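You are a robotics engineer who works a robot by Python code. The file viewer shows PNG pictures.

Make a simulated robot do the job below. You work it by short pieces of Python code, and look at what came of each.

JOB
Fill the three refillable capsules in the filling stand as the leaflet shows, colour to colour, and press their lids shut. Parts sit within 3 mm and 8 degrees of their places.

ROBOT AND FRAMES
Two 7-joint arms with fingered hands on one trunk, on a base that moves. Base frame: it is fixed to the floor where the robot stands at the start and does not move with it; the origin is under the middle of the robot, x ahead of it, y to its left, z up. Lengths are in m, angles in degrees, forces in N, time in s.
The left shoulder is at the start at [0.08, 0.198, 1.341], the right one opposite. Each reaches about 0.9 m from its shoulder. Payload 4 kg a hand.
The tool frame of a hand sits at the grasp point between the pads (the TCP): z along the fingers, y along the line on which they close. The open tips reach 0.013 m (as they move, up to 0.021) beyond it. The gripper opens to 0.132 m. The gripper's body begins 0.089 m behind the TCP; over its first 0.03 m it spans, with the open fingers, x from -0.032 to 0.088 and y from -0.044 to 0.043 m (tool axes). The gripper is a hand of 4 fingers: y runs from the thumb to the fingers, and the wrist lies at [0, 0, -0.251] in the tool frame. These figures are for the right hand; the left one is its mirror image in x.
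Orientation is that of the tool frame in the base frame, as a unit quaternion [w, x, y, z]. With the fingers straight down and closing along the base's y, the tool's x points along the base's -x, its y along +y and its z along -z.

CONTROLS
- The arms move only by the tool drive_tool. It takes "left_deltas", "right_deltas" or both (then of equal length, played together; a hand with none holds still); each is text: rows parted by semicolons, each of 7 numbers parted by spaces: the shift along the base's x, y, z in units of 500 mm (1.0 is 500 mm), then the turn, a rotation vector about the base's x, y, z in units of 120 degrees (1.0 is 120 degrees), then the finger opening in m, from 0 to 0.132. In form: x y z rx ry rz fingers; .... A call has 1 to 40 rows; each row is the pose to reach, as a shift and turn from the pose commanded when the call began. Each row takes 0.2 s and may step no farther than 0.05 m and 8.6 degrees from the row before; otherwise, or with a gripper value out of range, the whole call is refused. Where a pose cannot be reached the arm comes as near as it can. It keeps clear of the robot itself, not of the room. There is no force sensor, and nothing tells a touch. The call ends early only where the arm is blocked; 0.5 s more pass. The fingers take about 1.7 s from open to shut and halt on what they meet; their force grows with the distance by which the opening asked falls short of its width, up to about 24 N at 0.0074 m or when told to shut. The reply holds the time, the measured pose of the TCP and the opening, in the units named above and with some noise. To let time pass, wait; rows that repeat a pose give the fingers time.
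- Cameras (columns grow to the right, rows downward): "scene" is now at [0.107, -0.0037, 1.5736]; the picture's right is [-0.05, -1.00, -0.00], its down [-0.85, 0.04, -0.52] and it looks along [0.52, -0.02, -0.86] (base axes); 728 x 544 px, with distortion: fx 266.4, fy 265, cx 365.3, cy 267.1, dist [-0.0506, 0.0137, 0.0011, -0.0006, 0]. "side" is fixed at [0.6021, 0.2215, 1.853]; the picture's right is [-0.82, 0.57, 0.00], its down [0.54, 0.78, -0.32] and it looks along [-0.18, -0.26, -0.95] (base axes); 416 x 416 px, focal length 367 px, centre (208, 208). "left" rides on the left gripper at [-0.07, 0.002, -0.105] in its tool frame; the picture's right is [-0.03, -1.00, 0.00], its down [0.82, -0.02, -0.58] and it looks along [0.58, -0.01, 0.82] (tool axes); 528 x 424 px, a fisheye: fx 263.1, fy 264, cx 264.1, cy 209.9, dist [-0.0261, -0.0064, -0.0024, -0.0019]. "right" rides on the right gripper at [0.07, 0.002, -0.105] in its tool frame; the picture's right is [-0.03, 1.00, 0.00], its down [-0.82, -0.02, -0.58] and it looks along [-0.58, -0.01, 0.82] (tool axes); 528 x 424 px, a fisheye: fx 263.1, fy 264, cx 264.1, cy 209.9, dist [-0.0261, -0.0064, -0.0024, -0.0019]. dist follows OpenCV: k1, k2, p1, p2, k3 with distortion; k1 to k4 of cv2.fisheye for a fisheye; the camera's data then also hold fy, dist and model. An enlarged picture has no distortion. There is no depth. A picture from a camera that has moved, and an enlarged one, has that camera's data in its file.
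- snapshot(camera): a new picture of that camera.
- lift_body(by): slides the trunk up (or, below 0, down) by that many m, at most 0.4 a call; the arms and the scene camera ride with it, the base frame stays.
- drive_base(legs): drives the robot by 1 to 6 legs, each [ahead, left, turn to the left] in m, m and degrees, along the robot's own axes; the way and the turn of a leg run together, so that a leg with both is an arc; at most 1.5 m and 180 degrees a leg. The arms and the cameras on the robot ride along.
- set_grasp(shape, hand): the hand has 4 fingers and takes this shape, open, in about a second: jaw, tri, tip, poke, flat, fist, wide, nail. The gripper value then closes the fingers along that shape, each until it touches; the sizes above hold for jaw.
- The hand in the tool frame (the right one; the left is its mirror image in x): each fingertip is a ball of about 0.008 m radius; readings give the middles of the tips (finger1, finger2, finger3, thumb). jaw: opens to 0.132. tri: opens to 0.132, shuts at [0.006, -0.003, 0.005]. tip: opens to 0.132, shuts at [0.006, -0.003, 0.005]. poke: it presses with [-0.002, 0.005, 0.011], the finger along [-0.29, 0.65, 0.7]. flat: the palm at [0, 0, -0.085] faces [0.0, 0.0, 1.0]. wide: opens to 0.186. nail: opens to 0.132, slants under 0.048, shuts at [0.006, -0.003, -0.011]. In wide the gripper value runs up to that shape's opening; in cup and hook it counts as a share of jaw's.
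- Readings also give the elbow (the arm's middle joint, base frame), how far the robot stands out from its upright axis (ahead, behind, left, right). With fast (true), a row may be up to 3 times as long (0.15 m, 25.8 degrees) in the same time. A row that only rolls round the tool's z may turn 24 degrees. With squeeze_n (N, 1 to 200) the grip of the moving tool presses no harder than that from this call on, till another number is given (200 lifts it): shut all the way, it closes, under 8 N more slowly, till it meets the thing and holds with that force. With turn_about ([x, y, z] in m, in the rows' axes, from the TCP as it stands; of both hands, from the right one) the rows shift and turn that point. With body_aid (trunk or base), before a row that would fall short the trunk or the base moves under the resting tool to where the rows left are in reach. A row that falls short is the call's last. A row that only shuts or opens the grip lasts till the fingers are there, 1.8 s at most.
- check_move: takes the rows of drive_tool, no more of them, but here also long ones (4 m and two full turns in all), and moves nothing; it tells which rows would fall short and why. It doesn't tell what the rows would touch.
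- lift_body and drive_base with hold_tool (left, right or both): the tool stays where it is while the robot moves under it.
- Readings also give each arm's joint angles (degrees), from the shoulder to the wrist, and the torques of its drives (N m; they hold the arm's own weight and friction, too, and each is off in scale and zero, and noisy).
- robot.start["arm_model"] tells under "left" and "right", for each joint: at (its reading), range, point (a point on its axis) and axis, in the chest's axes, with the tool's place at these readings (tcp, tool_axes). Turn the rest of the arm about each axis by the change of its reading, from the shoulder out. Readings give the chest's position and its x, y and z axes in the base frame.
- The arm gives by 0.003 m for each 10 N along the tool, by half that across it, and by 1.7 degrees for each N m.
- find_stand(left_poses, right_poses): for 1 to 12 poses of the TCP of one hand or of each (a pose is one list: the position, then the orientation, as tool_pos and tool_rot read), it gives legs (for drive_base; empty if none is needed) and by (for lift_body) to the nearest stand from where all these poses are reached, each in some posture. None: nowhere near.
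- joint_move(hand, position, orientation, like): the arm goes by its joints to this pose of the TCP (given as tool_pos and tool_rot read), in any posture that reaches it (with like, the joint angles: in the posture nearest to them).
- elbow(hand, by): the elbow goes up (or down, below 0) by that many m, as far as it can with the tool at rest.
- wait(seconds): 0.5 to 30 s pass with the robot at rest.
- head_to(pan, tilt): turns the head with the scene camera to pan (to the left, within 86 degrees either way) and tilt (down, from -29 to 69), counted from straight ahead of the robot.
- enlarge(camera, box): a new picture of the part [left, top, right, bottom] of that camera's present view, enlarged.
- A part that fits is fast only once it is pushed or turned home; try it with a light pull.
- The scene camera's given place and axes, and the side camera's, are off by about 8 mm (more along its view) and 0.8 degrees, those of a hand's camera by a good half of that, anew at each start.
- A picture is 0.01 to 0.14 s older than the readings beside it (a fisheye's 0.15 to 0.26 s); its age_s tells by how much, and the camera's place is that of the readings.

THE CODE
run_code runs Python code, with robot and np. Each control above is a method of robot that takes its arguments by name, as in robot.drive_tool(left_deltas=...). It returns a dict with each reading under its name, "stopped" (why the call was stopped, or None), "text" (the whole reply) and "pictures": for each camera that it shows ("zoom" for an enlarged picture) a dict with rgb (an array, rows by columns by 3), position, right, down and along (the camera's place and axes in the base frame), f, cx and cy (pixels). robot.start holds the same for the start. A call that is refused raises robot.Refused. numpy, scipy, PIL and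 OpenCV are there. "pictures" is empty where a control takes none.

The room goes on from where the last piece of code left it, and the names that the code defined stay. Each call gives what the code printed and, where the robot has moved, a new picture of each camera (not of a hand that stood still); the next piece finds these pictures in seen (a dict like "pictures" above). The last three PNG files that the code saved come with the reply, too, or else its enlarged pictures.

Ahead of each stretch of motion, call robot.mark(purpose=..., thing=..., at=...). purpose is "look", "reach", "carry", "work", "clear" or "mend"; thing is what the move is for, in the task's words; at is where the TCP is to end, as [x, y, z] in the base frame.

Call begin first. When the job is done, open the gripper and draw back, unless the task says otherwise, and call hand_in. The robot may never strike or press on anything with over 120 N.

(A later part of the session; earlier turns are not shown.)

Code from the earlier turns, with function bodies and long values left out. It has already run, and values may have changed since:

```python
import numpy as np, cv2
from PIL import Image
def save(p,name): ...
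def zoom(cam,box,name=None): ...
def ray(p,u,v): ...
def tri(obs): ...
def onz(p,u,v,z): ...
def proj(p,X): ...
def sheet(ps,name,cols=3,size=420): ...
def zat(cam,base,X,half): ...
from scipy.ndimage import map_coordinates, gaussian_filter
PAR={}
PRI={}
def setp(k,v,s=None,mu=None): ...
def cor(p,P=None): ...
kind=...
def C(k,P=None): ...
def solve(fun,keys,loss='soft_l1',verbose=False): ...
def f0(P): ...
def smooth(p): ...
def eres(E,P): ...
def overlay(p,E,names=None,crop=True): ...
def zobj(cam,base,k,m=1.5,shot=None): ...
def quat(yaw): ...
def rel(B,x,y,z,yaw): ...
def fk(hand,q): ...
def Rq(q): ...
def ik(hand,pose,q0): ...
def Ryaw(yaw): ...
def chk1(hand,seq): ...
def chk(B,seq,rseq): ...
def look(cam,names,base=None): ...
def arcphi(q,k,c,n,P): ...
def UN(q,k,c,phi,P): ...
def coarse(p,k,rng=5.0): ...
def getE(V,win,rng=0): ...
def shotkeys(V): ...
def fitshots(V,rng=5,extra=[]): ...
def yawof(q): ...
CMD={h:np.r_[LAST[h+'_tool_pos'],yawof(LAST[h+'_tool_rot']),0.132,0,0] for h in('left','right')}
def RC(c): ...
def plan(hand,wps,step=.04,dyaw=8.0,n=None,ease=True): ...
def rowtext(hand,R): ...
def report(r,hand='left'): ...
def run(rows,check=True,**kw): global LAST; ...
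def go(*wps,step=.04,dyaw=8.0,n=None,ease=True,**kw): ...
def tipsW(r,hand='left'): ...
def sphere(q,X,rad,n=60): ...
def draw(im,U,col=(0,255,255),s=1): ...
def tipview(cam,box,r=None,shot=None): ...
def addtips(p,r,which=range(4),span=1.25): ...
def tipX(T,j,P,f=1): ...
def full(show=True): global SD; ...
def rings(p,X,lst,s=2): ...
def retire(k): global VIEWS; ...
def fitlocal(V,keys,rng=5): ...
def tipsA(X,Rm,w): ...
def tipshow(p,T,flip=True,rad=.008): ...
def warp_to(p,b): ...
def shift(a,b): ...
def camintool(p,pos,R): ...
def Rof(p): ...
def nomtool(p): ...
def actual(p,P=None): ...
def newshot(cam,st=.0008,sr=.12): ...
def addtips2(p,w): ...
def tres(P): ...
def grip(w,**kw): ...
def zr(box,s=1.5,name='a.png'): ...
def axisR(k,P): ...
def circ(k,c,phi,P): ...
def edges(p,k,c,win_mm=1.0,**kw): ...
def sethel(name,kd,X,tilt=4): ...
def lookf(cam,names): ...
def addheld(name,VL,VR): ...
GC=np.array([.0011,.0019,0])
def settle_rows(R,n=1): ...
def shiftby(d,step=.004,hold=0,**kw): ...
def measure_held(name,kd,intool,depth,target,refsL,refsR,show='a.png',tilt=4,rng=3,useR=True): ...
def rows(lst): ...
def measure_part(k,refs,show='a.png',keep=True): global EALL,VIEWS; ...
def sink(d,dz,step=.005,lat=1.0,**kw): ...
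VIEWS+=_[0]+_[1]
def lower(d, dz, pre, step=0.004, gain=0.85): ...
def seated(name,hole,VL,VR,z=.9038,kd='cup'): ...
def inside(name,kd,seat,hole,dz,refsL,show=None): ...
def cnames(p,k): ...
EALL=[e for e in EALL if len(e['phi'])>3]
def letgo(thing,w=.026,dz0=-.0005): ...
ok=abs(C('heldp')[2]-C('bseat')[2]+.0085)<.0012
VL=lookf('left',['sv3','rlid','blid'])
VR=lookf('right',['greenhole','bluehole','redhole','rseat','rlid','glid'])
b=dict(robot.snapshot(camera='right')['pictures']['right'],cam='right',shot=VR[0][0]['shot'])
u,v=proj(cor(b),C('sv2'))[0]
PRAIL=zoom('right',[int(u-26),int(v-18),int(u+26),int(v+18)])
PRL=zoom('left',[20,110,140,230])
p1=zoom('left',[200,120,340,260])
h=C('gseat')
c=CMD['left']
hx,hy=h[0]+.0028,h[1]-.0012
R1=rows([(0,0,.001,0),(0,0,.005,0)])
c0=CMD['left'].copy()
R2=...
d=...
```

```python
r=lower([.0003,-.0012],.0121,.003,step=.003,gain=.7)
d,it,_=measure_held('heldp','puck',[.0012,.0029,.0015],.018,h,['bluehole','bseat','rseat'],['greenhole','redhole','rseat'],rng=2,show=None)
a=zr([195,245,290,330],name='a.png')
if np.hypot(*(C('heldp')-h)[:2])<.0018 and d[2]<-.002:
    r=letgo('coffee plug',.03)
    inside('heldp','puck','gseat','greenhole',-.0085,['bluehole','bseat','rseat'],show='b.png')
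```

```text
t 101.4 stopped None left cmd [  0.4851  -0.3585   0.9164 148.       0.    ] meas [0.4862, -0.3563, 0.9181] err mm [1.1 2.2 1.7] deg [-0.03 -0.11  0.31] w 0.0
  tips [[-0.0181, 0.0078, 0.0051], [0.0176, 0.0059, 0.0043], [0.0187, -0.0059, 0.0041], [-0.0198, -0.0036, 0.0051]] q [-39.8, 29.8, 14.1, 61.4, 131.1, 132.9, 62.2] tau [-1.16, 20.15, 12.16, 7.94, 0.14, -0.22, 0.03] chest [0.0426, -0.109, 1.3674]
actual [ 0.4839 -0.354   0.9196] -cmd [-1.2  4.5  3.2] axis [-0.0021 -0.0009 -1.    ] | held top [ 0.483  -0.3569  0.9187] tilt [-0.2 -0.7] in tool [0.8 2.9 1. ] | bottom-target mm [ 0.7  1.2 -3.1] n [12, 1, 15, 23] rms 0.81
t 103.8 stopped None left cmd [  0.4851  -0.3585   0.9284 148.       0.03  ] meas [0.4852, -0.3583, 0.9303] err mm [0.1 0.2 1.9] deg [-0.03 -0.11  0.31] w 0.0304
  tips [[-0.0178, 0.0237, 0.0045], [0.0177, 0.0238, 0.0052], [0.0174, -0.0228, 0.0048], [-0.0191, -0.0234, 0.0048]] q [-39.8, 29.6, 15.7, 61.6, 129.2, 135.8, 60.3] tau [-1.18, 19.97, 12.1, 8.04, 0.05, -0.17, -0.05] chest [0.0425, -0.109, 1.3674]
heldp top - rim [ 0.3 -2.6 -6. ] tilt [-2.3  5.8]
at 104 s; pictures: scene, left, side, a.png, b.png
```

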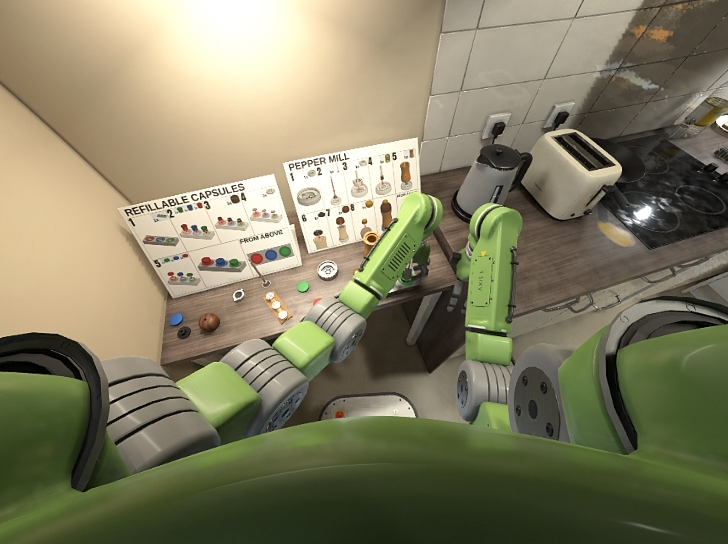

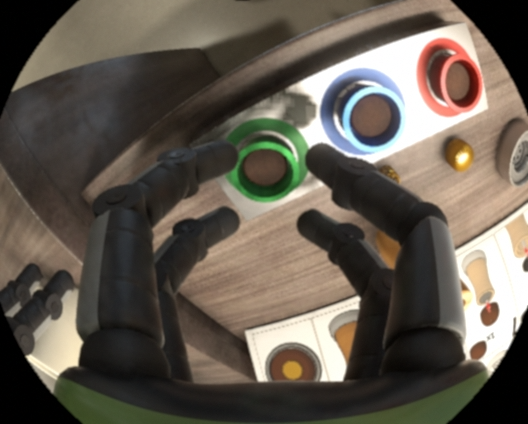

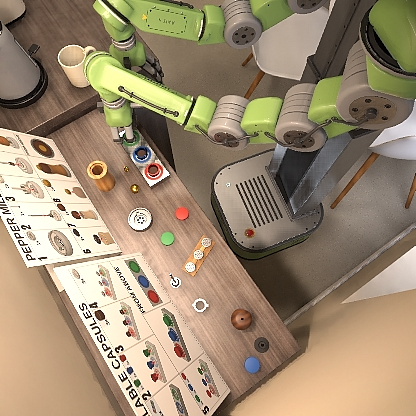

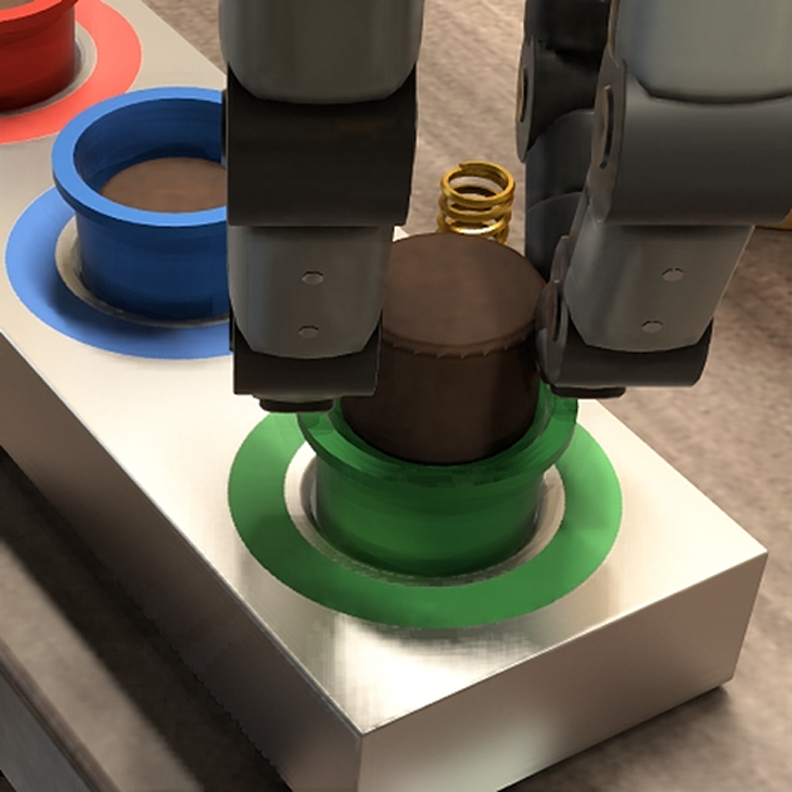

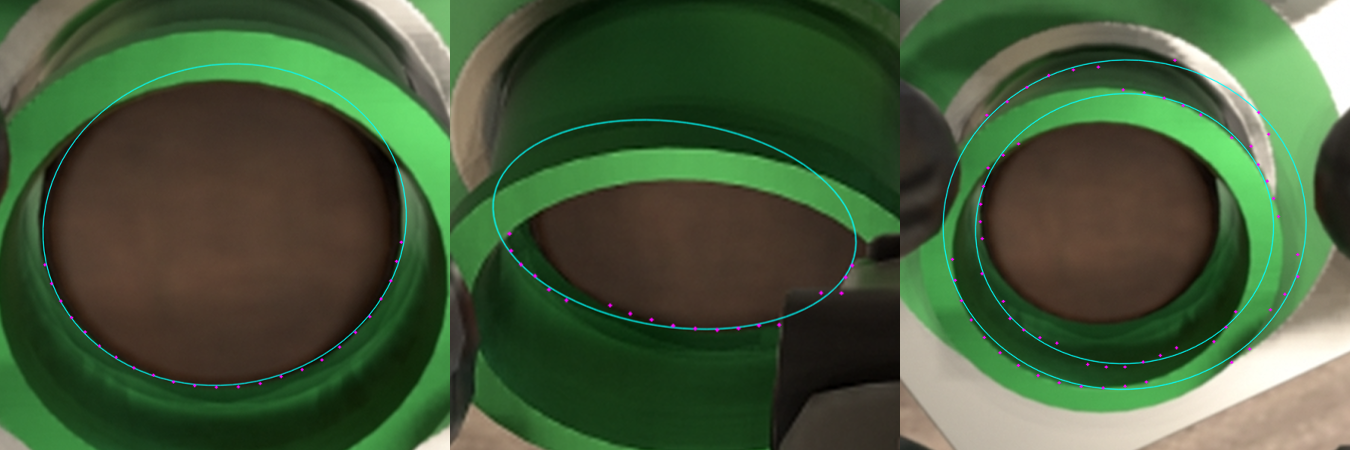

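```python
def inside(name,kd,seat,hole,dz,refsL,show=None):
    VL=lookf('left',[seat]+refsL); VR=lookf('right',['greenhole','bluehole','redhole'])
    EL=fitlocal(VL,shotkeys(VL),6); ER=fitlocal(VR,shotkeys(VR),4)
    hk=sethel(name,kd,C(seat)+[0,0,dz],3); VH=addheld(name,VL,VR)
    for p,k in VH: p['toponly']=True; p['fing']=False
    EH=fitlocal(VH,hk,1.5); print(name,'top - rim',np.round((C(name)-C(seat))*1000,1),'tilt',np.round(np.degrees([PAR[name+'.tx'],PAR[name+'.ty']]),1),'ref rms',round(float(np.sqrt(np.mean(eres(EL+ER,PAR)**2))),2))
    if show: sheet([overlay(p,EH+EL) for p,k in VH+VL[:1]],show,3,450)
inside('heldp','puck','gseat','greenhole',-.0085,['bluehole','bseat','rseat'],show='b.png')
# the rail's shape
u_=C('sv1')-C('sv3'); u_/=np.linalg.norm(u_); n_=np.array([-u_[1],u_[0],0]); print('rail direction',np.degrees(np.arctan2(u_[1],u_[0])))
def boxes(p,flip):
    q=cor(p); im=cv2.resize(p['rgb'],None,fx=2,fy=2,interpolation=cv2.INTER_CUBIC); c=C('sv2').copy(); c[2]=PAR['table']
    for hl,hw,z0,z1 in((.055,.0195,0,.005),(.053,.005,.005,.013)):
        for z in(z0,z1): draw(im,proj(q,[c+a*hl*u_+b*hw*n_+[0,0,z] for a,b in((1,1),(1,-1),(-1,-1),(-1,1),(1,1))]),(0,255,255),2)
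    t=np.linspace(0,2*np.pi,60)
    for k in('sv1','sv2','sv3'):
        for dz in(-.0006,-.0046): draw(im,proj(q,C(k)+np.stack([.0134*np.cos(t),.0134*np.sin(t),t*0+dz],1)),(255,0,255),2)
    return im[::-1,::-1].copy() if flip else im
sheet([boxes(PRAIL,1)[380:980,200:1056],boxes(PRL,0)[200:900,200:1056]],'a.png',1,1000)
```

```text
heldp top - rim [-0.1 -0.3 -9.2] tilt [ 2.2 -1. ] ref rms 0.74
rail direction 22.98352504701225
at 104 s; pictures: b.png, a.png
```

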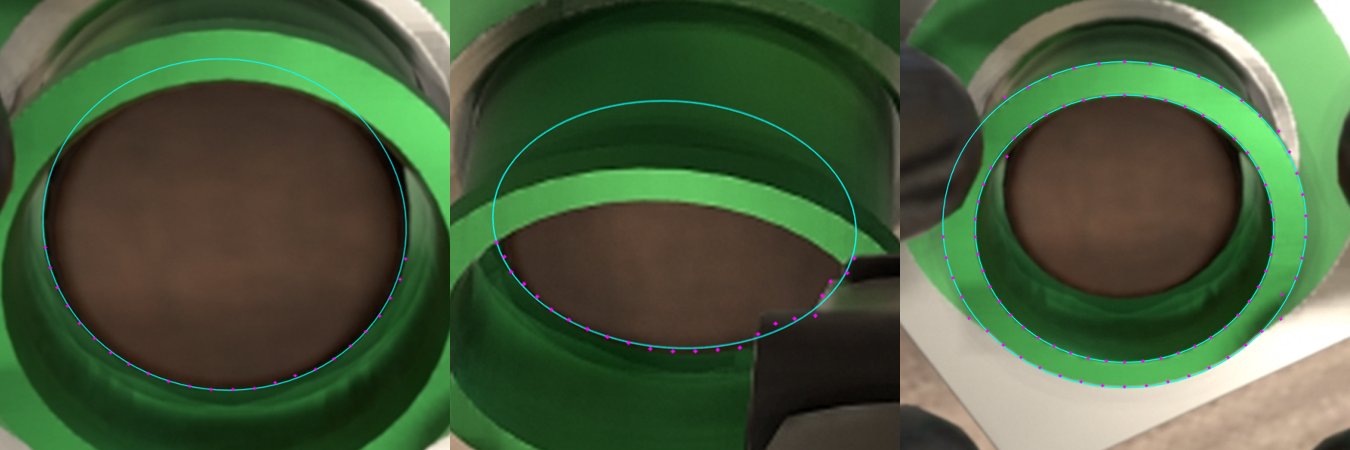

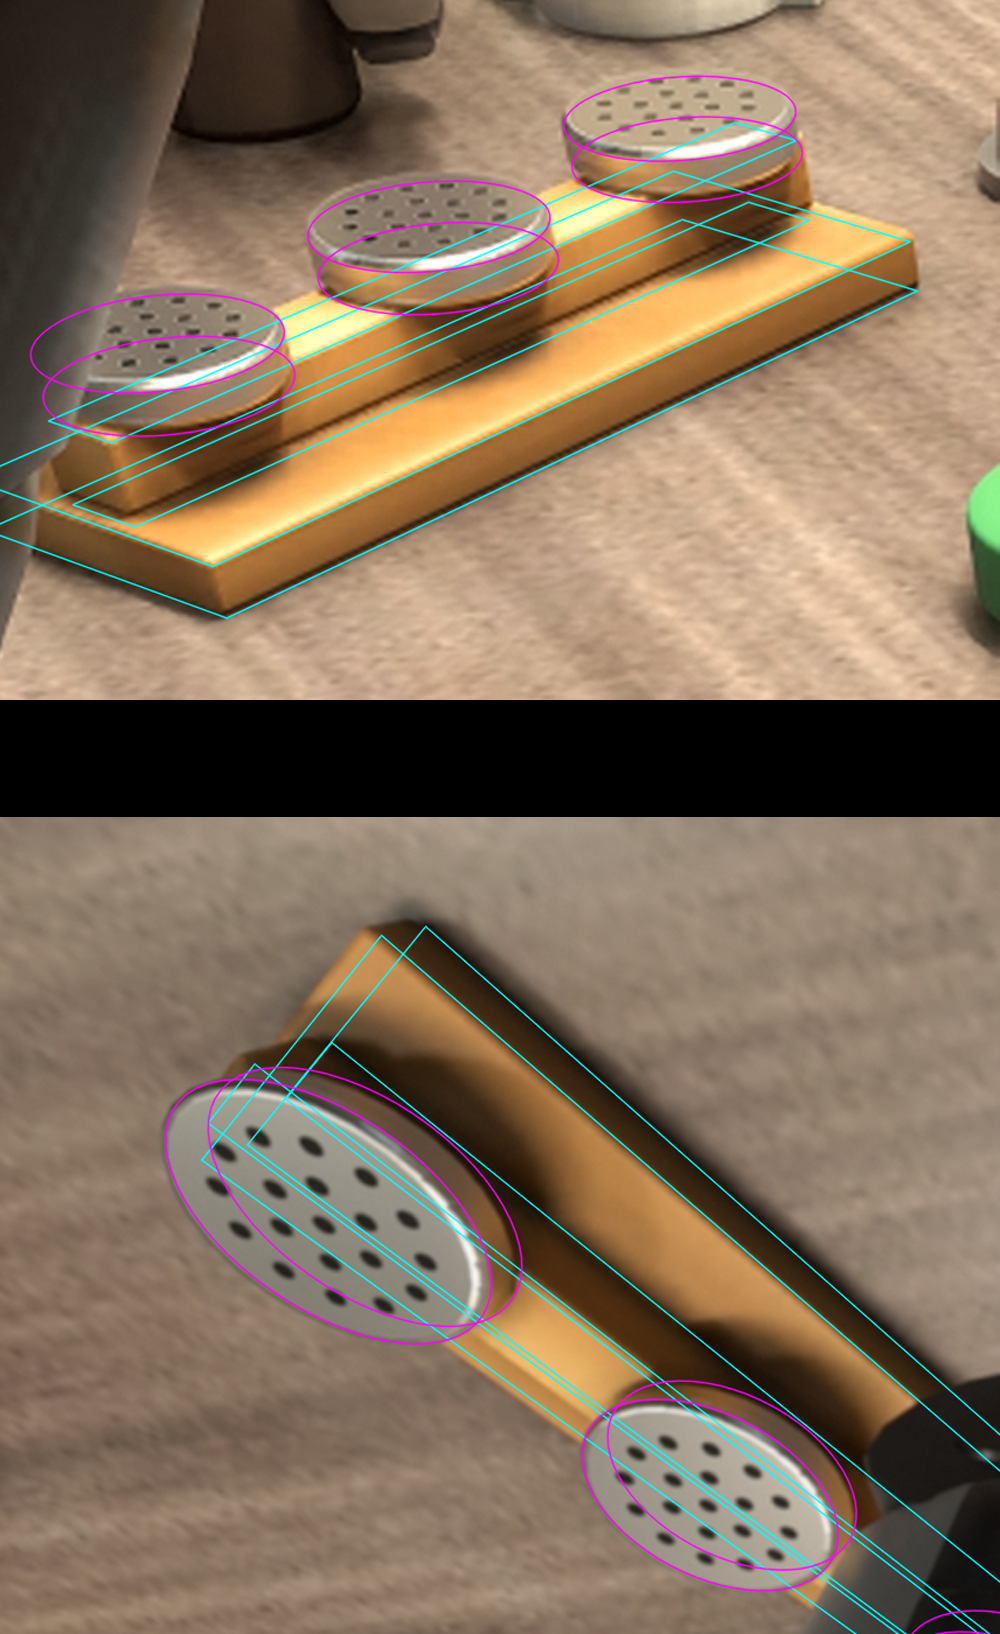

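```python
b=C('sv3'); robot.mark(purpose='reach',thing='sieve',at=[float(b[0]),float(b[1]),.884])
r=go((.486,-.325,.944,146),(.482,-.13,.945,128,.021),(b[0]+.002,b[1]-.016,.928,114,.021),(b[0]+.0015,b[1]-.003,.908,113,.021),step=.04)
def measure_part(k,refs,show='a.png',keep=False):
    global VIEWS,EALL
    V=lookf('left',[k]+refs); E=fitlocal(V,shotkeys(V),6); X,Rm=actual(V[0][0])
    old={a:PAR[f'{k}.{a}'] for a in 'xy'}; E1=fitlocal(V[:1],[k+'.x',k+'.y'],1); Y=C(k).copy()
    for a in 'xy': PAR[f'{k}.{a}']=old[a]
    G=X+Rm@GC; print('actual',X,'-cmd',np.round((X-CMD['left'][:3])*1000,1),'axis',Rm[:,2],'| part top - grasp centre mm',np.round((Y-G)*1000,1),'map',C(k),'seen',Y,'rms',round(float(np.sqrt(np.mean(eres(E,PAR)**2))),2))
    if show: sheet([overlay(p,E) for p,j in V],show,4,380)
    return Y-G,V
GC=np.array([.0009,.0024,0])
d,V=measure_part('sv3',['sv2','rlid','rseat','glid'])
```

```text
t 107.2 stopped None left cmd [  0.4775   0.0286   0.908  113.       0.021 ] meas [0.4774, 0.0298, 0.9091] err mm [-0.1  1.2  1.1] deg [-0.06 -0.1   0.41] w 0.0206
  tips [[-0.0179, 0.0196, 0.0049], [0.018, 0.0184, 0.0046], [0.0178, -0.0199, 0.0045], [-0.0181, -0.0195, 0.0057]] q [6.2, -30.5, 55.2, 86.7, 122.5, 144.9, -27.4] tau [-1.27, 7.48, 10.65, 8.68, 0.05, -0.22, 0.0] chest [0.0433, -0.1063, 1.3666]
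actual [0.4793 0.0327 0.9125] -cmd [1.8 4.1 4.5] axis [-0.0057 -0.0059 -1.    ] | part top - grasp centre mm [ -1.5   0.5 -32.4] map [0.476  0.0316 0.8801] seen [0.476  0.0314 0.8801] rms 1.19
at 107 s; pictures: scene, left, side, a.png
```

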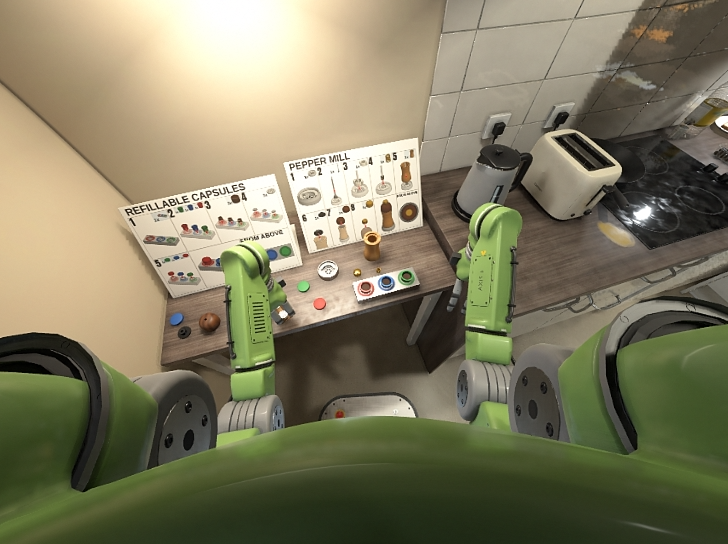

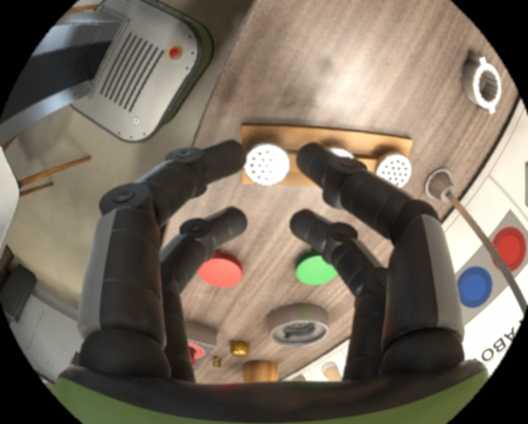

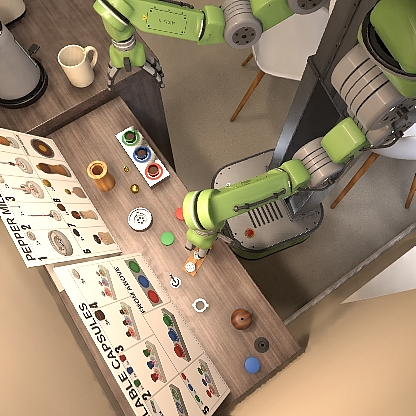

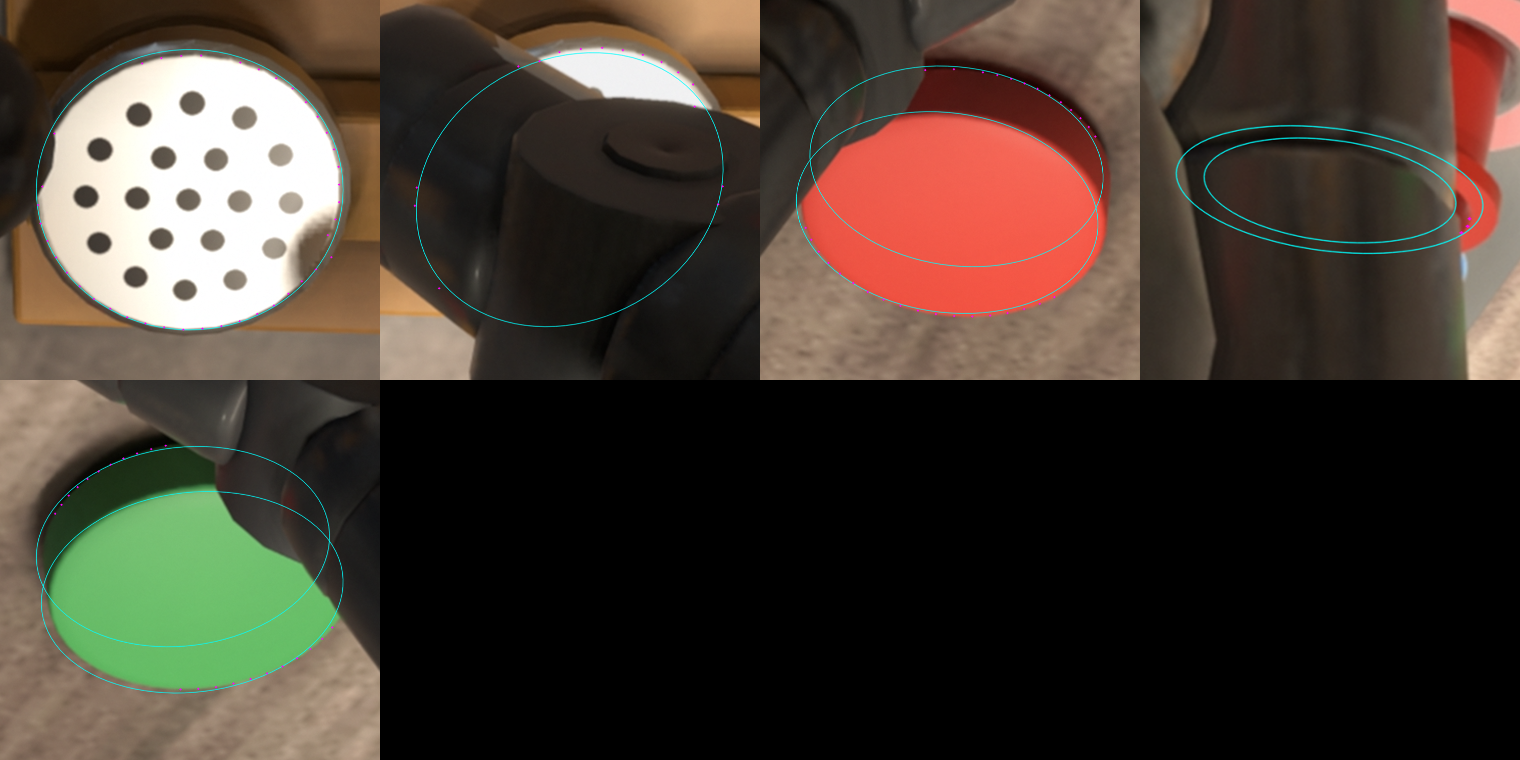

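```python
setp('sv.r1',.0044,.0005); setp('sv.r2',.0088,.0005)
def svpat(k,P):
    th=P[k+'.th']; a=np.r_[0,th+np.arange(6)*np.pi/3,th+np.arange(12)*np.pi/6]; r=np.r_[0,[P['sv.r1']]*6,[P['sv.r2']]*12]
    return C(k,P)+np.stack([r*np.cos(a),r*np.sin(a),a*0],1)@axisR(k,P).T
def blobs(p,k):
    q=cor(p); X=C(k); ppm=q['f']/((X-q['position'])@q['along'])/1000; g=p['rgb'].astype(np.float32).mean(2)
    L=np.log(g+12); s=.55*ppm; D=gaussian_filter(L,s*1.9)-gaussian_filter(L,s)
    from scipy.ndimage import maximum_filter
    m=(D==maximum_filter(D,int(2.4*ppm)|1))&(D>.03); out=[]
    for v,u in zip(*np.nonzero(m)):
        w=int(1.7*ppm)+1
        if u<w or v<w or u>=g.shape[1]-w or v>=g.shape[0]-w: continue
        yy,xx=np.mgrid[-w:w+1,-w:w+1]; rr=np.hypot(xx,yy); G=g[v-w:v+w+1,u-w:u+w+1]; ring=G[(rr>1.45*ppm)&(rr<1.75*ppm+.5)]
        bg=np.median(ring); dk=G[rr<.4*ppm+.5].mean()
        if np.percentile(ring,8)<dk+.45*(bg-dk) or bg-dk<12: continue
        Wt=np.clip((bg-G)/(bg-dk)-.35,0,.4)*(rr<1.45*ppm); out.append([u+.5+(Wt*xx).sum()/Wt.sum(),v+.5+(Wt*yy).sum()/Wt.sum()])
    return np.array(out).reshape(-1,2),ppm
def svmatch(p,k,findth=False,rng=4):
    B,ppm=blobs(p,k); q=cor(p); best=(-1,)
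    if len(B)<4: return None
    for th in (np.radians(np.arange(0,60,2.)) if findth else [PAR[k+'.th']]):
        P=dict(PAR); P[k+'.th']=th; U=proj(q,svpat(k,P))
        for sh in [b-u for b in B for u in U if np.linalg.norm(b-u)<rng*ppm]:
            Dm=np.linalg.norm((U+sh)[:,None]-B[None],axis=2); dm=Dm.min(1); sc=np.exp(-(dm/(.6*ppm))**2).sum()-.01*np.linalg.norm(sh)/ppm
            if sc>best[0]: best=(sc,th,dm<1.1*ppm,Dm.argmin(1))
    if best[0]<3: return None
    PAR[k+'.th']=float(best[1]); return dict(p=p,k=k,i=np.nonzero(best[2])[0],Q=B[best[3][best[2]]],sig=np.hypot(.3,.06*ppm))
def pres(M,P): return np.concatenate([((proj(cor(m['p'],P),svpat(m['k'],P)[m['i']])-m['Q'])/m['sig']).ravel() for m in M]) if M else np.zeros(0)
MALL=[]
for k in('sv1','sv2','sv3'):
    vs=[p for p,j in VIEWS if j==k]; first=True
    for p in vs:
        m=svmatch(p,k,first,2.5)
        if m and len(m['i'])>=10: MALL.append(m); first=False
        print(k,p['cam'],p['shot'],m and len(m['i']),end=' | ')
svkeys=['sv.z','sv.r1','sv.r2']+[f'sv{i}.{a}' for i in(1,2,3) for a in('x','y','th')]
EALL=[e for e in EALL if kind[e['k']]!='sv']
def full(show=True):
    global SD
    used={e['p']['shot'] for e in EALL}|{m['p']['shot'] for m in MALL}
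    keys=[k for k in PAR if not k.startswith('held') and 'seat' not in k and not(k[0] in 'SLR' and k[1].isdigit() and k.split('.')[0] not in used) and k not in('gcup.x','gcup.y','bcup.x','bcup.y','rcup.x','rcup.y','tip.r','sv.r','sv.t') and not(k[:5] in('puck1','puck2','puck3') and k[5]=='.')]
    SD=solve(lambda P:np.r_[eres(EALL,P),pres(MALL,P),tres(P)],keys)
sd=solve(lambda P:pres(MALL,P),svkeys); print({k:round(PAR[k],5) for k in svkeys},np.sqrt(np.mean(pres(MALL,PAR)**2)))
print([round(float(np.sqrt(np.mean(pres([m],PAR)**2))),1) for m in MALL])
```

```text
sv1 side None 19 | sv1 scene S1 19 | sv1 left L5 19 | sv2 side None 19 | sv2 scene S1 19 | sv2 left L5 19 | sv2 left L50 None | sv3 side None 19 | sv3 left L2 19 | sv3 left L5 19 | sv3 left L35 19 | sv3 left L57 19 | {'sv.z': 0.88051, 'sv.r1': 0.00427, 'sv.r2': 0.00852, 'sv1.x': 0.54963, 'sv1.y': 0.06296, 'sv1.th': 0.40273, 'sv2.x': 0.51276, 'sv2.y': 0.0472, 'sv2.th': 0.40345, 'sv3.x': 0.47594, 'sv3.y': 0.03155, 'sv3.th': 0.40311} 0.636575413865152
[0.5, 1.0, 0.3, 0.4, 0.5, 0.3, 0.5, 1.0, 0.6, 0.8, 0.6]
at 107 s; pictures: none, as the robot has not moved
```

```python
def measure_sieve(k,others,refs=[],show=None):
    V=lookf('left',[k]+others+refs); n=1+len(others); M=[m for m in (svmatch(p,j,False,6) for p,j in V[:n]) if m]
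    keys=shotkeys(V); old={j:PRI[j] for j in keys}
    for j in keys:
        if '.t' in j: PRI[j]=(0,.002)
    solve(lambda P:pres(M,P),keys); E=[]
    if refs:
        for w in(1,.7): E=getE(V[n:],w); solve(lambda P:np.r_[pres(M,P),eres(E,P)],keys)
    X,Rm=actual(V[0][0]); G=X+Rm@GC; Y=C(k)
    print('actual',X,'-cmd',np.round((X-CMD['left'][:3])*1000,1),'axis',Rm[:,2],'| sieve top - grasp centre mm',np.round((Y-G)*1000,1),'n',[len(m['i']) for m in M],'rms',round(float(np.sqrt(np.mean(pres(M,PAR)**2))),2))
    return Y-G,V
d,V=measure_sieve('sv3',['sv1'],['rlid','glid'])
c=CMD['left']; dz=d[2]+.0032+.0015
print('dz',dz)
```

```text
actual [0.4793 0.0326 0.912 ] -cmd [1.8 3.9 4. ] axis [-0.001  -0.0071 -1.    ] | sieve top - grasp centre mm [ -1.5   0.8 -31.5] n [18, 15] rms 0.22
dz -0.026781237878723364
at 107 s; pictures: 701_zoom.png, 702_zoom.png, 703_zoom.png
```

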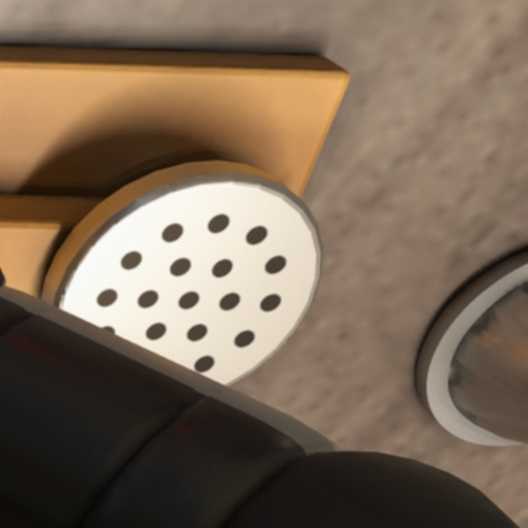

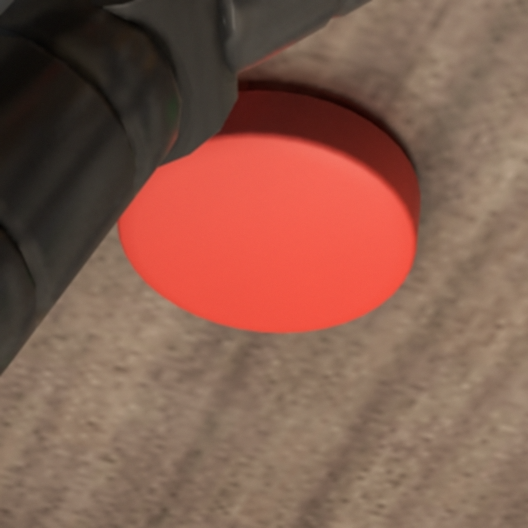

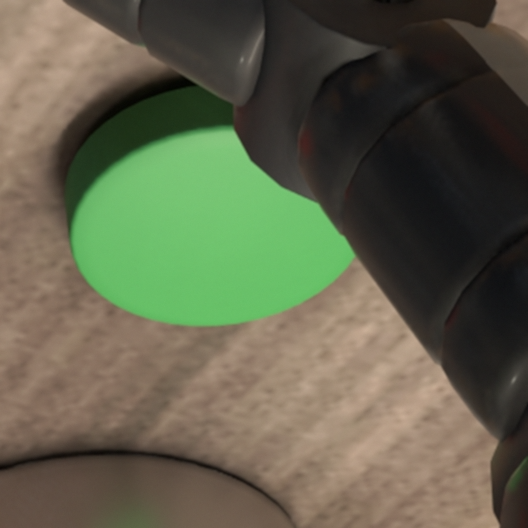

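```python
def sink(d,dz,step=.005,lat=.6,hold=1,**kw):
    c=CMD['left']; x,y=c[0]+d[0]*lat,c[1]+d[1]*lat
    return run({'left':settle_rows(plan('left',[(x,y,c[2]+min(-.002,dz*.3)),(x,y,c[2]+dz)],step=step),hold)},**kw)
r=sink(d,-.0263,step=.0045)
d,V=measure_sieve('sv3',['sv1'],['rlid','glid'])
a=zr([318,350,362,382],name=None); p=zoom('left',[200,120,340,260]); sheet([a,p],'a.png',2,760)
```

```text
t 109.4 stopped None left cmd [  0.4766   0.0291   0.8817 113.       0.021 ] meas [0.4763, 0.0294, 0.8838] err mm [-0.3  0.3  2.1] deg [-0.06 -0.1   0.41] w 0.0206
  tips [[-0.0179, 0.0196, 0.0049], [0.018, 0.0184, 0.0046], [0.0178, -0.0199, 0.0045], [-0.0181, -0.0195, 0.0057]] q [6.3, -28.5, 48.8, 88.0, 127.3, 138.5, -22.7] tau [-0.98, 8.06, 10.71, 8.01, 0.07, -0.16, -0.02] chest [0.0432, -0.1064, 1.3666]
actual [0.4766 0.0323 0.8851] -cmd [0.  3.2 3.4] axis [ 0.0007 -0.0066 -1.    ] | sieve top - grasp centre mm [ 1.2  1.  -4.6] n [19, 7] rms 0.21
at 109 s; pictures: scene, left, side, a.png
```

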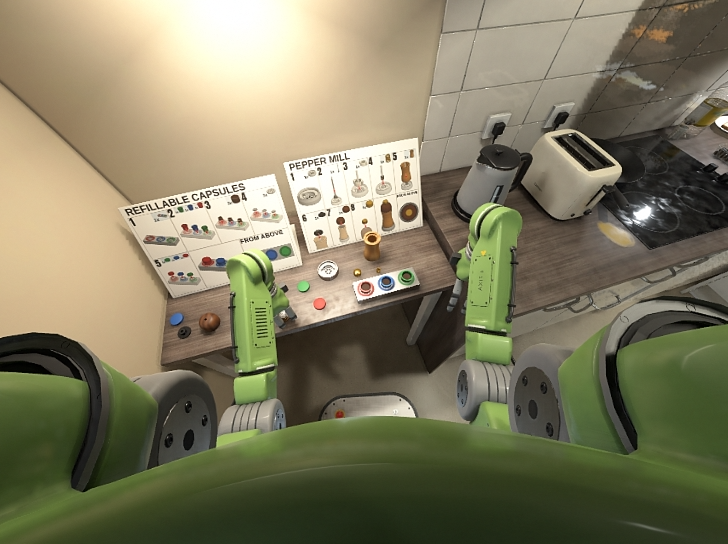

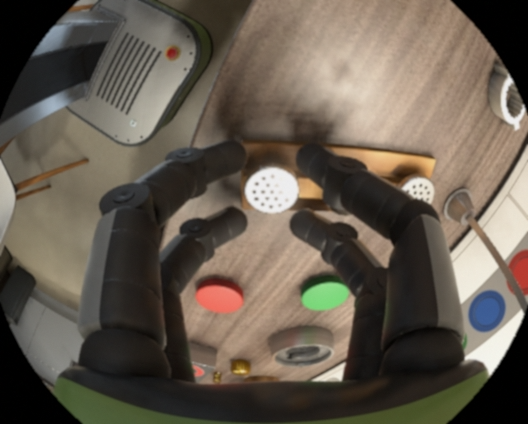

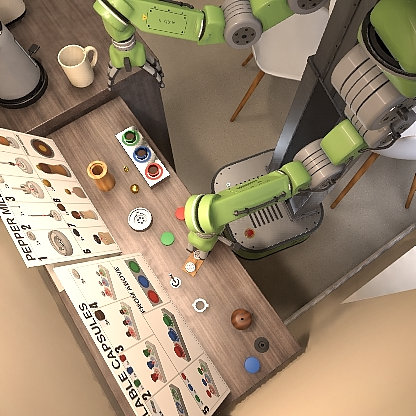

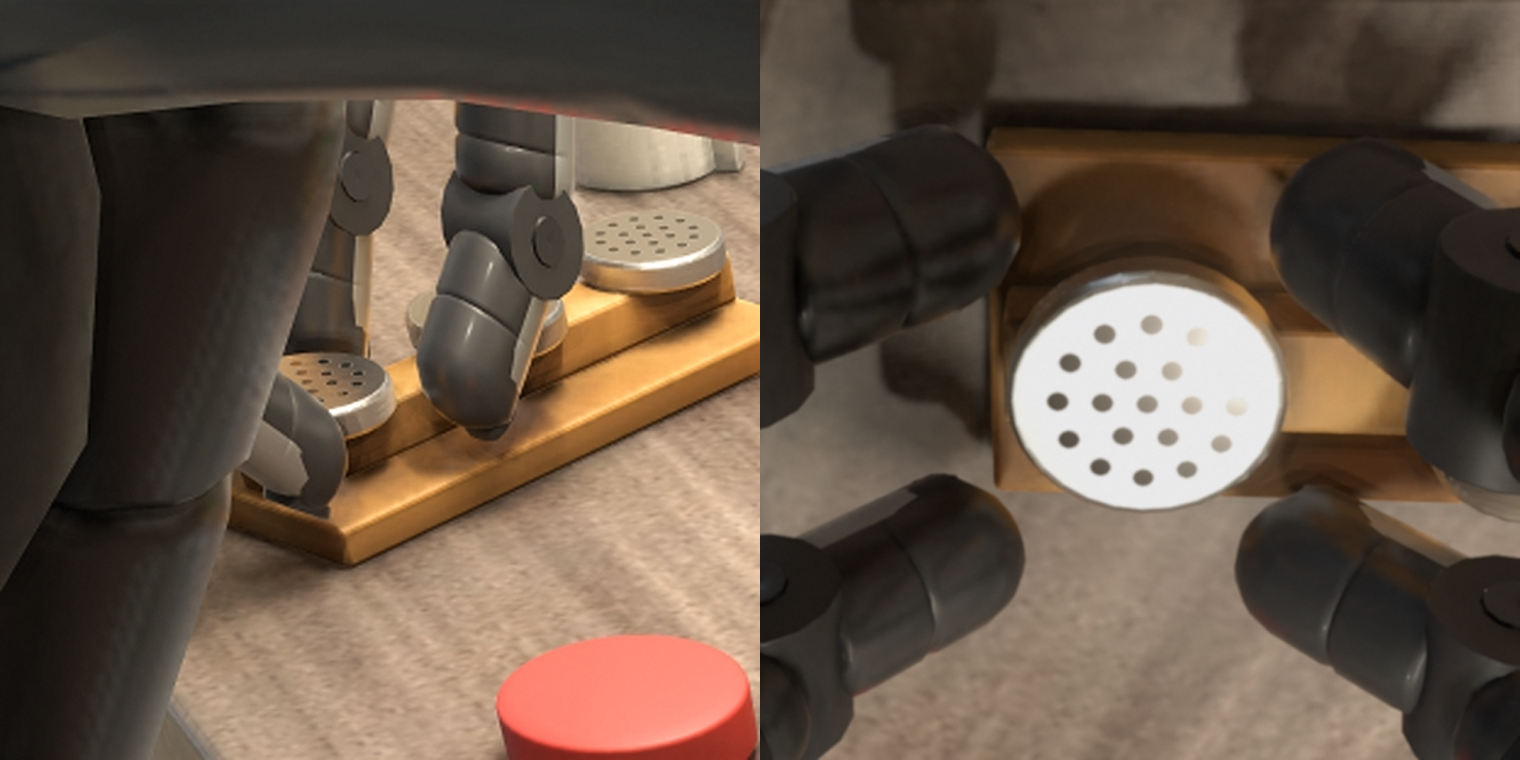

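```python
r=run({'left':rows([(.0006,.0004,-.0014,.021),(.0006,.0004,-.0014,.017),(.0006,.0004,-.0014,0)])},check=False,squeeze_n=6)
def measure_heldsv(target,refsL,refsR,intool=(.0009,.0024,.003),svL=[],show='a.png',useR=True):
    VL=lookf('left',refsL+svL); n=len(refsL); EL=[]
    if svL:
        M=[m for m in (svmatch(p,j,False,6) for p,j in VL[n:]) if m]; solve(lambda P:pres(M,P),shotkeys(VL))
        if n: EL=getE(VL[:n],1); solve(lambda P:np.r_[pres(M,P),eres(EL,P)],shotkeys(VL))
    else: EL=fitlocal(VL,shotkeys(VL),6)
    VR=lookf('right',refsR) if refsR else []; ER=fitlocal(VR,shotkeys(VR),4) if VR else []
    X,Rm=actual(VL[0][0]); hk=sethel('helds','sv',X+Rm@np.array(intool),6); PAR['helds.th']=0.
    VH=addheld('helds',VL,VR if useR else []); m=svmatch(VH[0][0],'helds',True,4); M=[m]; solve(lambda P:pres(M,P),hk+['helds.th'])
    if len(VH)>1:
        m2=svmatch(VH[1][0],'helds',False,1.5)
        if m2 and len(m2['i'])>=6: M.append(m2); solve(lambda P:pres(M,P),hk+['helds.th'])
    A=axisR('helds',PAR); d=C('helds')+A@[0,0,-.005]-target
    print('actual',X,'-cmd',np.round((X-CMD['left'][:3])*1000,1),'| sieve top',C('helds'),'tilt',np.round(np.degrees([PAR['helds.tx'],PAR['helds.ty']]),1),'in tool',np.round(Rm.T@(C('helds')-X)*1000,1),'| bottom-target mm',np.round(d*1000,1),'n',[len(m['i']) for m in M],'rms',round(float(np.sqrt(np.mean(pres(M,PAR)**2))),2),'ref rms',round(float(np.sqrt(np.mean(eres(EL+ER,PAR)**2))),2) if EL+ER else None)
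    if show:
        ims=[]
        for p,k in VH:
            im=cv2.resize(p['rgb'],None,fx=2,fy=2,interpolation=cv2.INTER_CUBIC)
            for u in proj(cor(p),svpat('helds',PAR))*2: cv2.circle(im,(int(u[0]),int(u[1])),4,(255,0,255),-1)
            ims.append(im[::-1,::-1].copy() if p['cam']=='right' else im)
        sheet(ims+[overlay(p,EL) for p,k in VL[:min(n,1)]],show,3,500)
    return d,Rm.T@(C('helds')-X)
S3=C('sv3').copy()
d,it=measure_heldsv(S3,['rlid','glid'],[],svL=['sv1'])
a=zr([318,350,362,382],name='b.png')
```

```text
t 111.2 stopped None left cmd [  0.4772   0.0295   0.8803 113.       0.    ] meas [0.477, 0.0308, 0.8827] err mm [-0.2  1.3  2.4] deg [-0.06 -0.1   0.41] w 0.0
  tips [[-0.0176, 0.0068, 0.0058], [0.0179, 0.0056, 0.0046], [0.0185, -0.0066, 0.0054], [-0.0192, -0.0066, 0.0054]] q [6.5, -28.3, 48.5, 87.9, 127.6, 138.2, -22.7] tau [-0.95, 7.89, 10.14, 8.31, 0.09, -0.24, 0.04] chest [0.0432, -0.1064, 1.3666]
actual [0.477  0.0331 0.8836] -cmd [-0.1  3.6  3.3] | sieve top [0.4757 0.0313 0.8806] tilt [ 0.1 -0.2] in tool [1.1 1.9 3.1] | bottom-target mm [-0.2 -0.3 -5. ] n [19] rms 0.2 ref rms 0.23
at 111 s; pictures: scene, left, side, a.png, b.png
```

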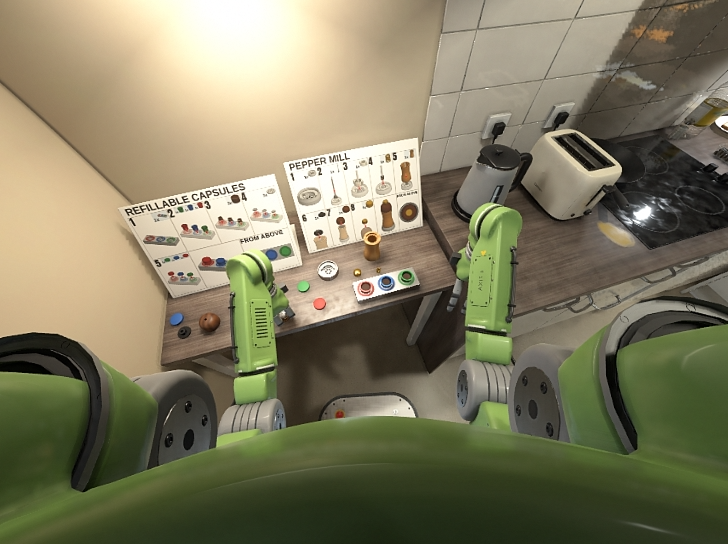

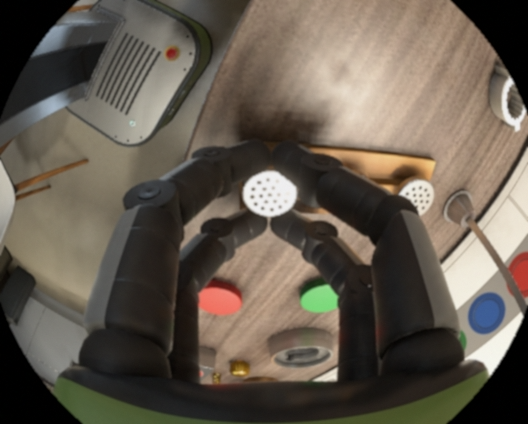

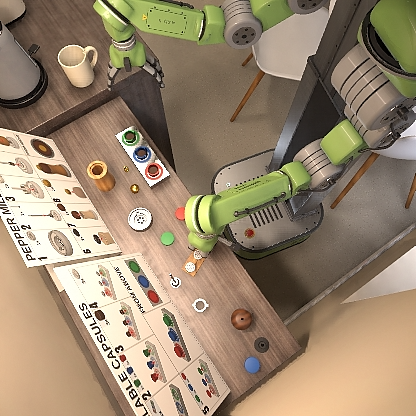

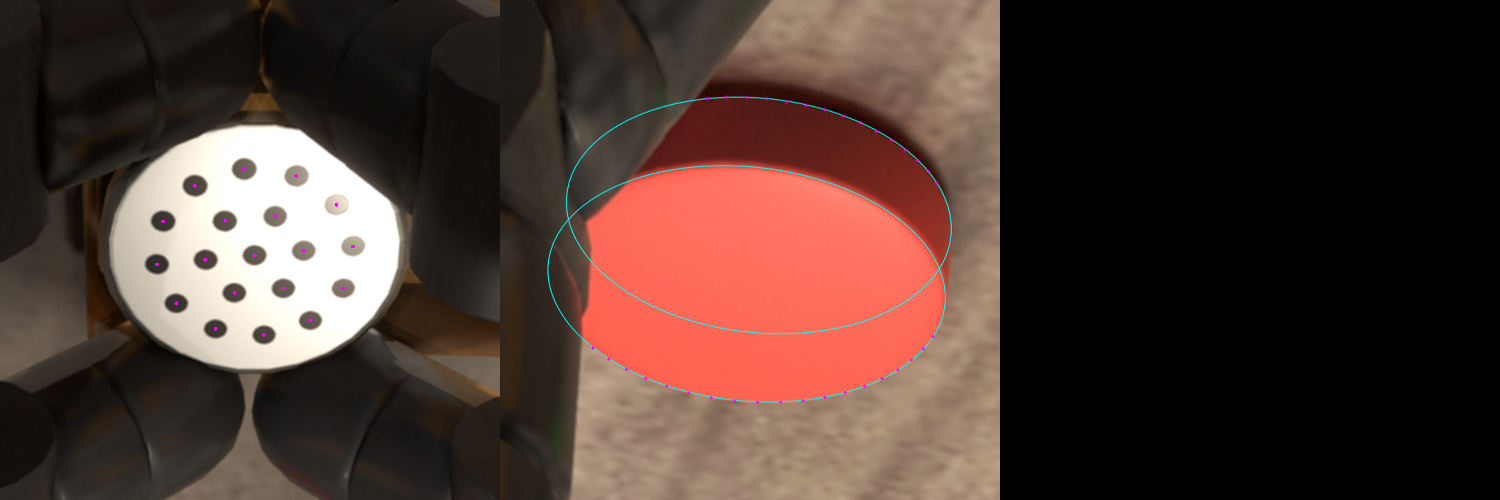

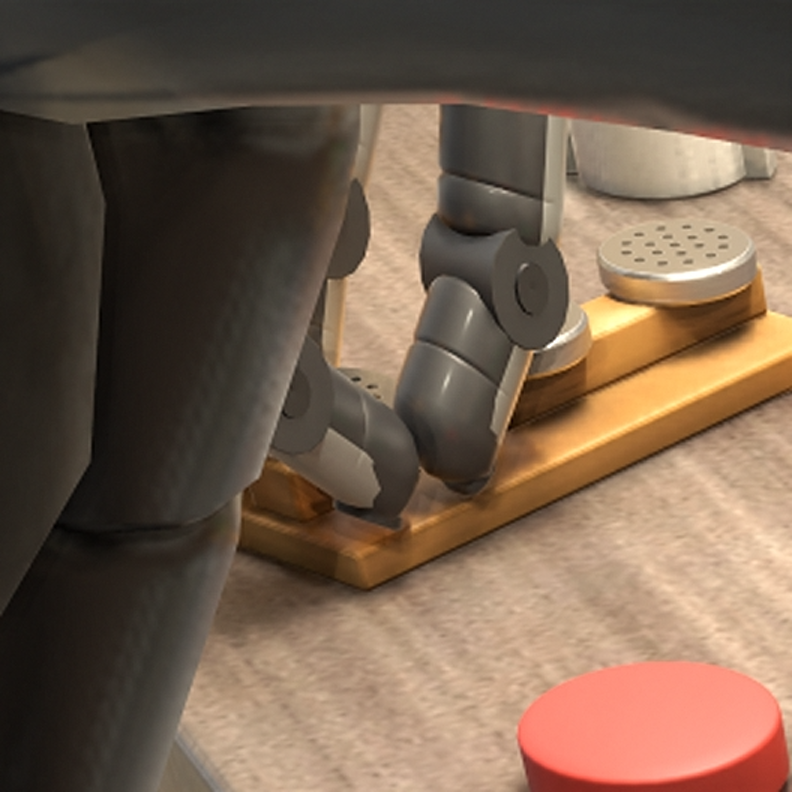

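```python
h=C('rseat'); robot.mark(purpose='carry',thing='sieve',at=[float(h[0]),float(h[1]),.92])
r=run({'left':rows([(0,0,.002,0),(0,0,.006,0),(0,0,.012,0),(0,-.002,.02,0),(0,-.006,.028,0)])})
d,it=measure_heldsv(S3,['rlid','glid'],[],svL=['sv1'])
```

```text
t 112.7 stopped None left cmd [  0.4772   0.0235   0.9083 113.       0.    ] meas [0.4781, 0.0253, 0.9104] err mm [0.9 1.8 2.1] deg [-0.06 -0.1   0.41] w 0.0
  tips [[-0.0181, 0.0059, 0.0048], [0.0179, 0.0057, 0.0054], [0.0181, -0.007, 0.0031], [-0.0192, -0.0066, 0.0054]] q [5.4, -30.2, 54.8, 86.9, 122.3, 145.1, -26.8] tau [-0.83, 7.9, 10.95, 8.0, 0.07, -0.13, -0.04] chest [0.0433, -0.1065, 1.3666]
actual [0.4789 0.0282 0.9108] -cmd [1.7 4.8 2.5] | sieve top [0.4778 0.0268 0.9085] tilt [-0.8 -0.2] in tool [0.8 1.5 2.4] | bottom-target mm [ 1.9 -4.8 22.9] n [19] rms 0.17 ref rms 0.45
at 113 s; pictures: scene, left, side, a.png
```

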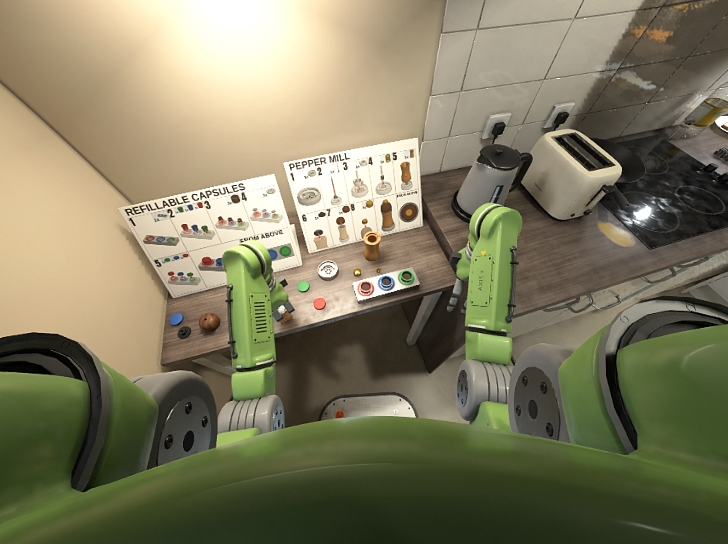

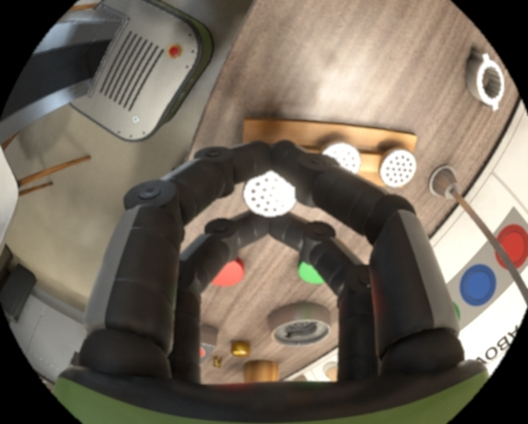

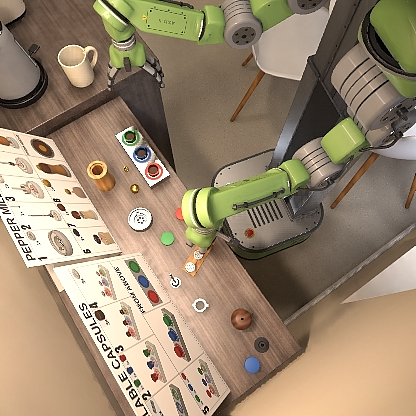

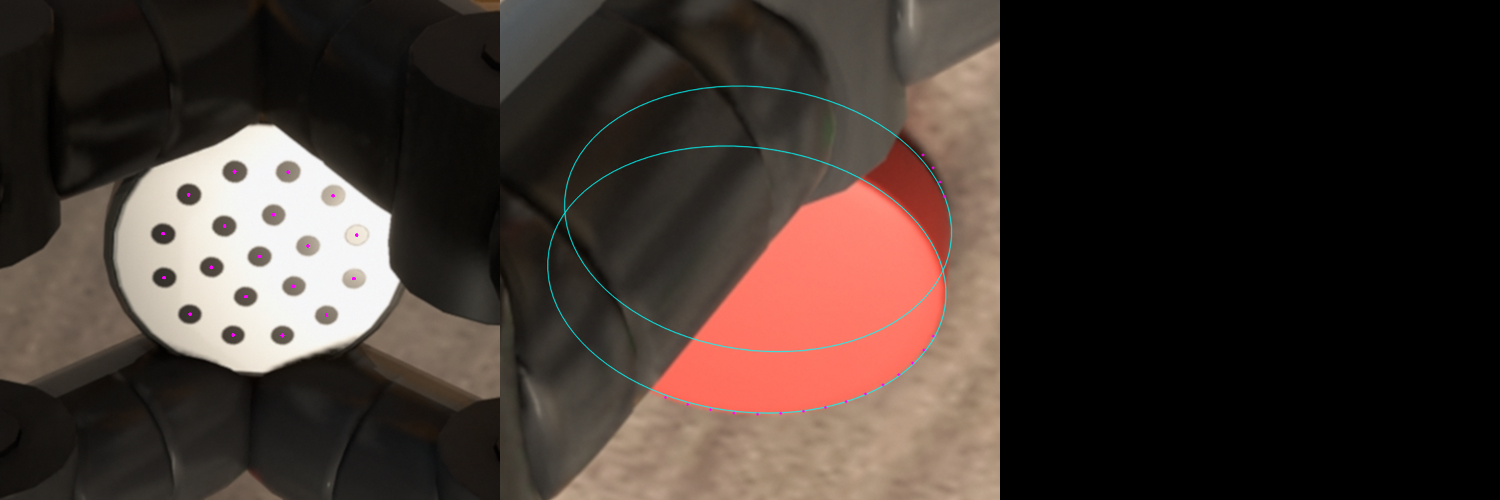

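```python
hx,hy=h[0]+.0015,h[1]-.0015
r=run({'left':settle_rows(plan('left',[(.48,-.04,.936,122),(hx,hy+.012,.936,148),(hx,hy,.9225,150)],step=.04),1)})
d,it=measure_heldsv(h,['rlid','glid','redhole'],['greenhole','bluehole','redhole','gseat','bseat'],intool=(.0008,.0015,.0024))
a=zr([250,300,330,370],name='b.png')
```

```text
t 115.1 stopped None left cmd [  0.4846  -0.2277   0.9225 150.       0.    ] meas [0.4842, -0.2255, 0.9242] err mm [-0.4  2.2  1.7] deg [-0.25 -0.05 -0.02] w 0.0
  tips [[-0.0181, 0.0059, 0.0048], [0.0179, 0.0057, 0.0054], [0.0181, -0.007, 0.0031], [-0.0192, -0.0066, 0.0054]] q [-29.3, 4.7, 30.1, 80.0, 116.4, 152.4, 38.5] tau [-0.68, 14.83, 11.22, 8.58, 0.12, -0.24, 0.0] chest [0.0421, -0.1076, 1.3672]
actual [ 0.4823 -0.2227  0.9256] -cmd [-2.2  5.   3.1] | sieve top [ 0.4823 -0.2243  0.9233] tilt [-0.7 -0.4] in tool [0.8 1.4 2.4] | bottom-target mm [-0.7  1.9 14.6] n [19, 13] rms 0.68 ref rms 0.54
at 115 s; pictures: scene, left, side, a.png, b.png
```

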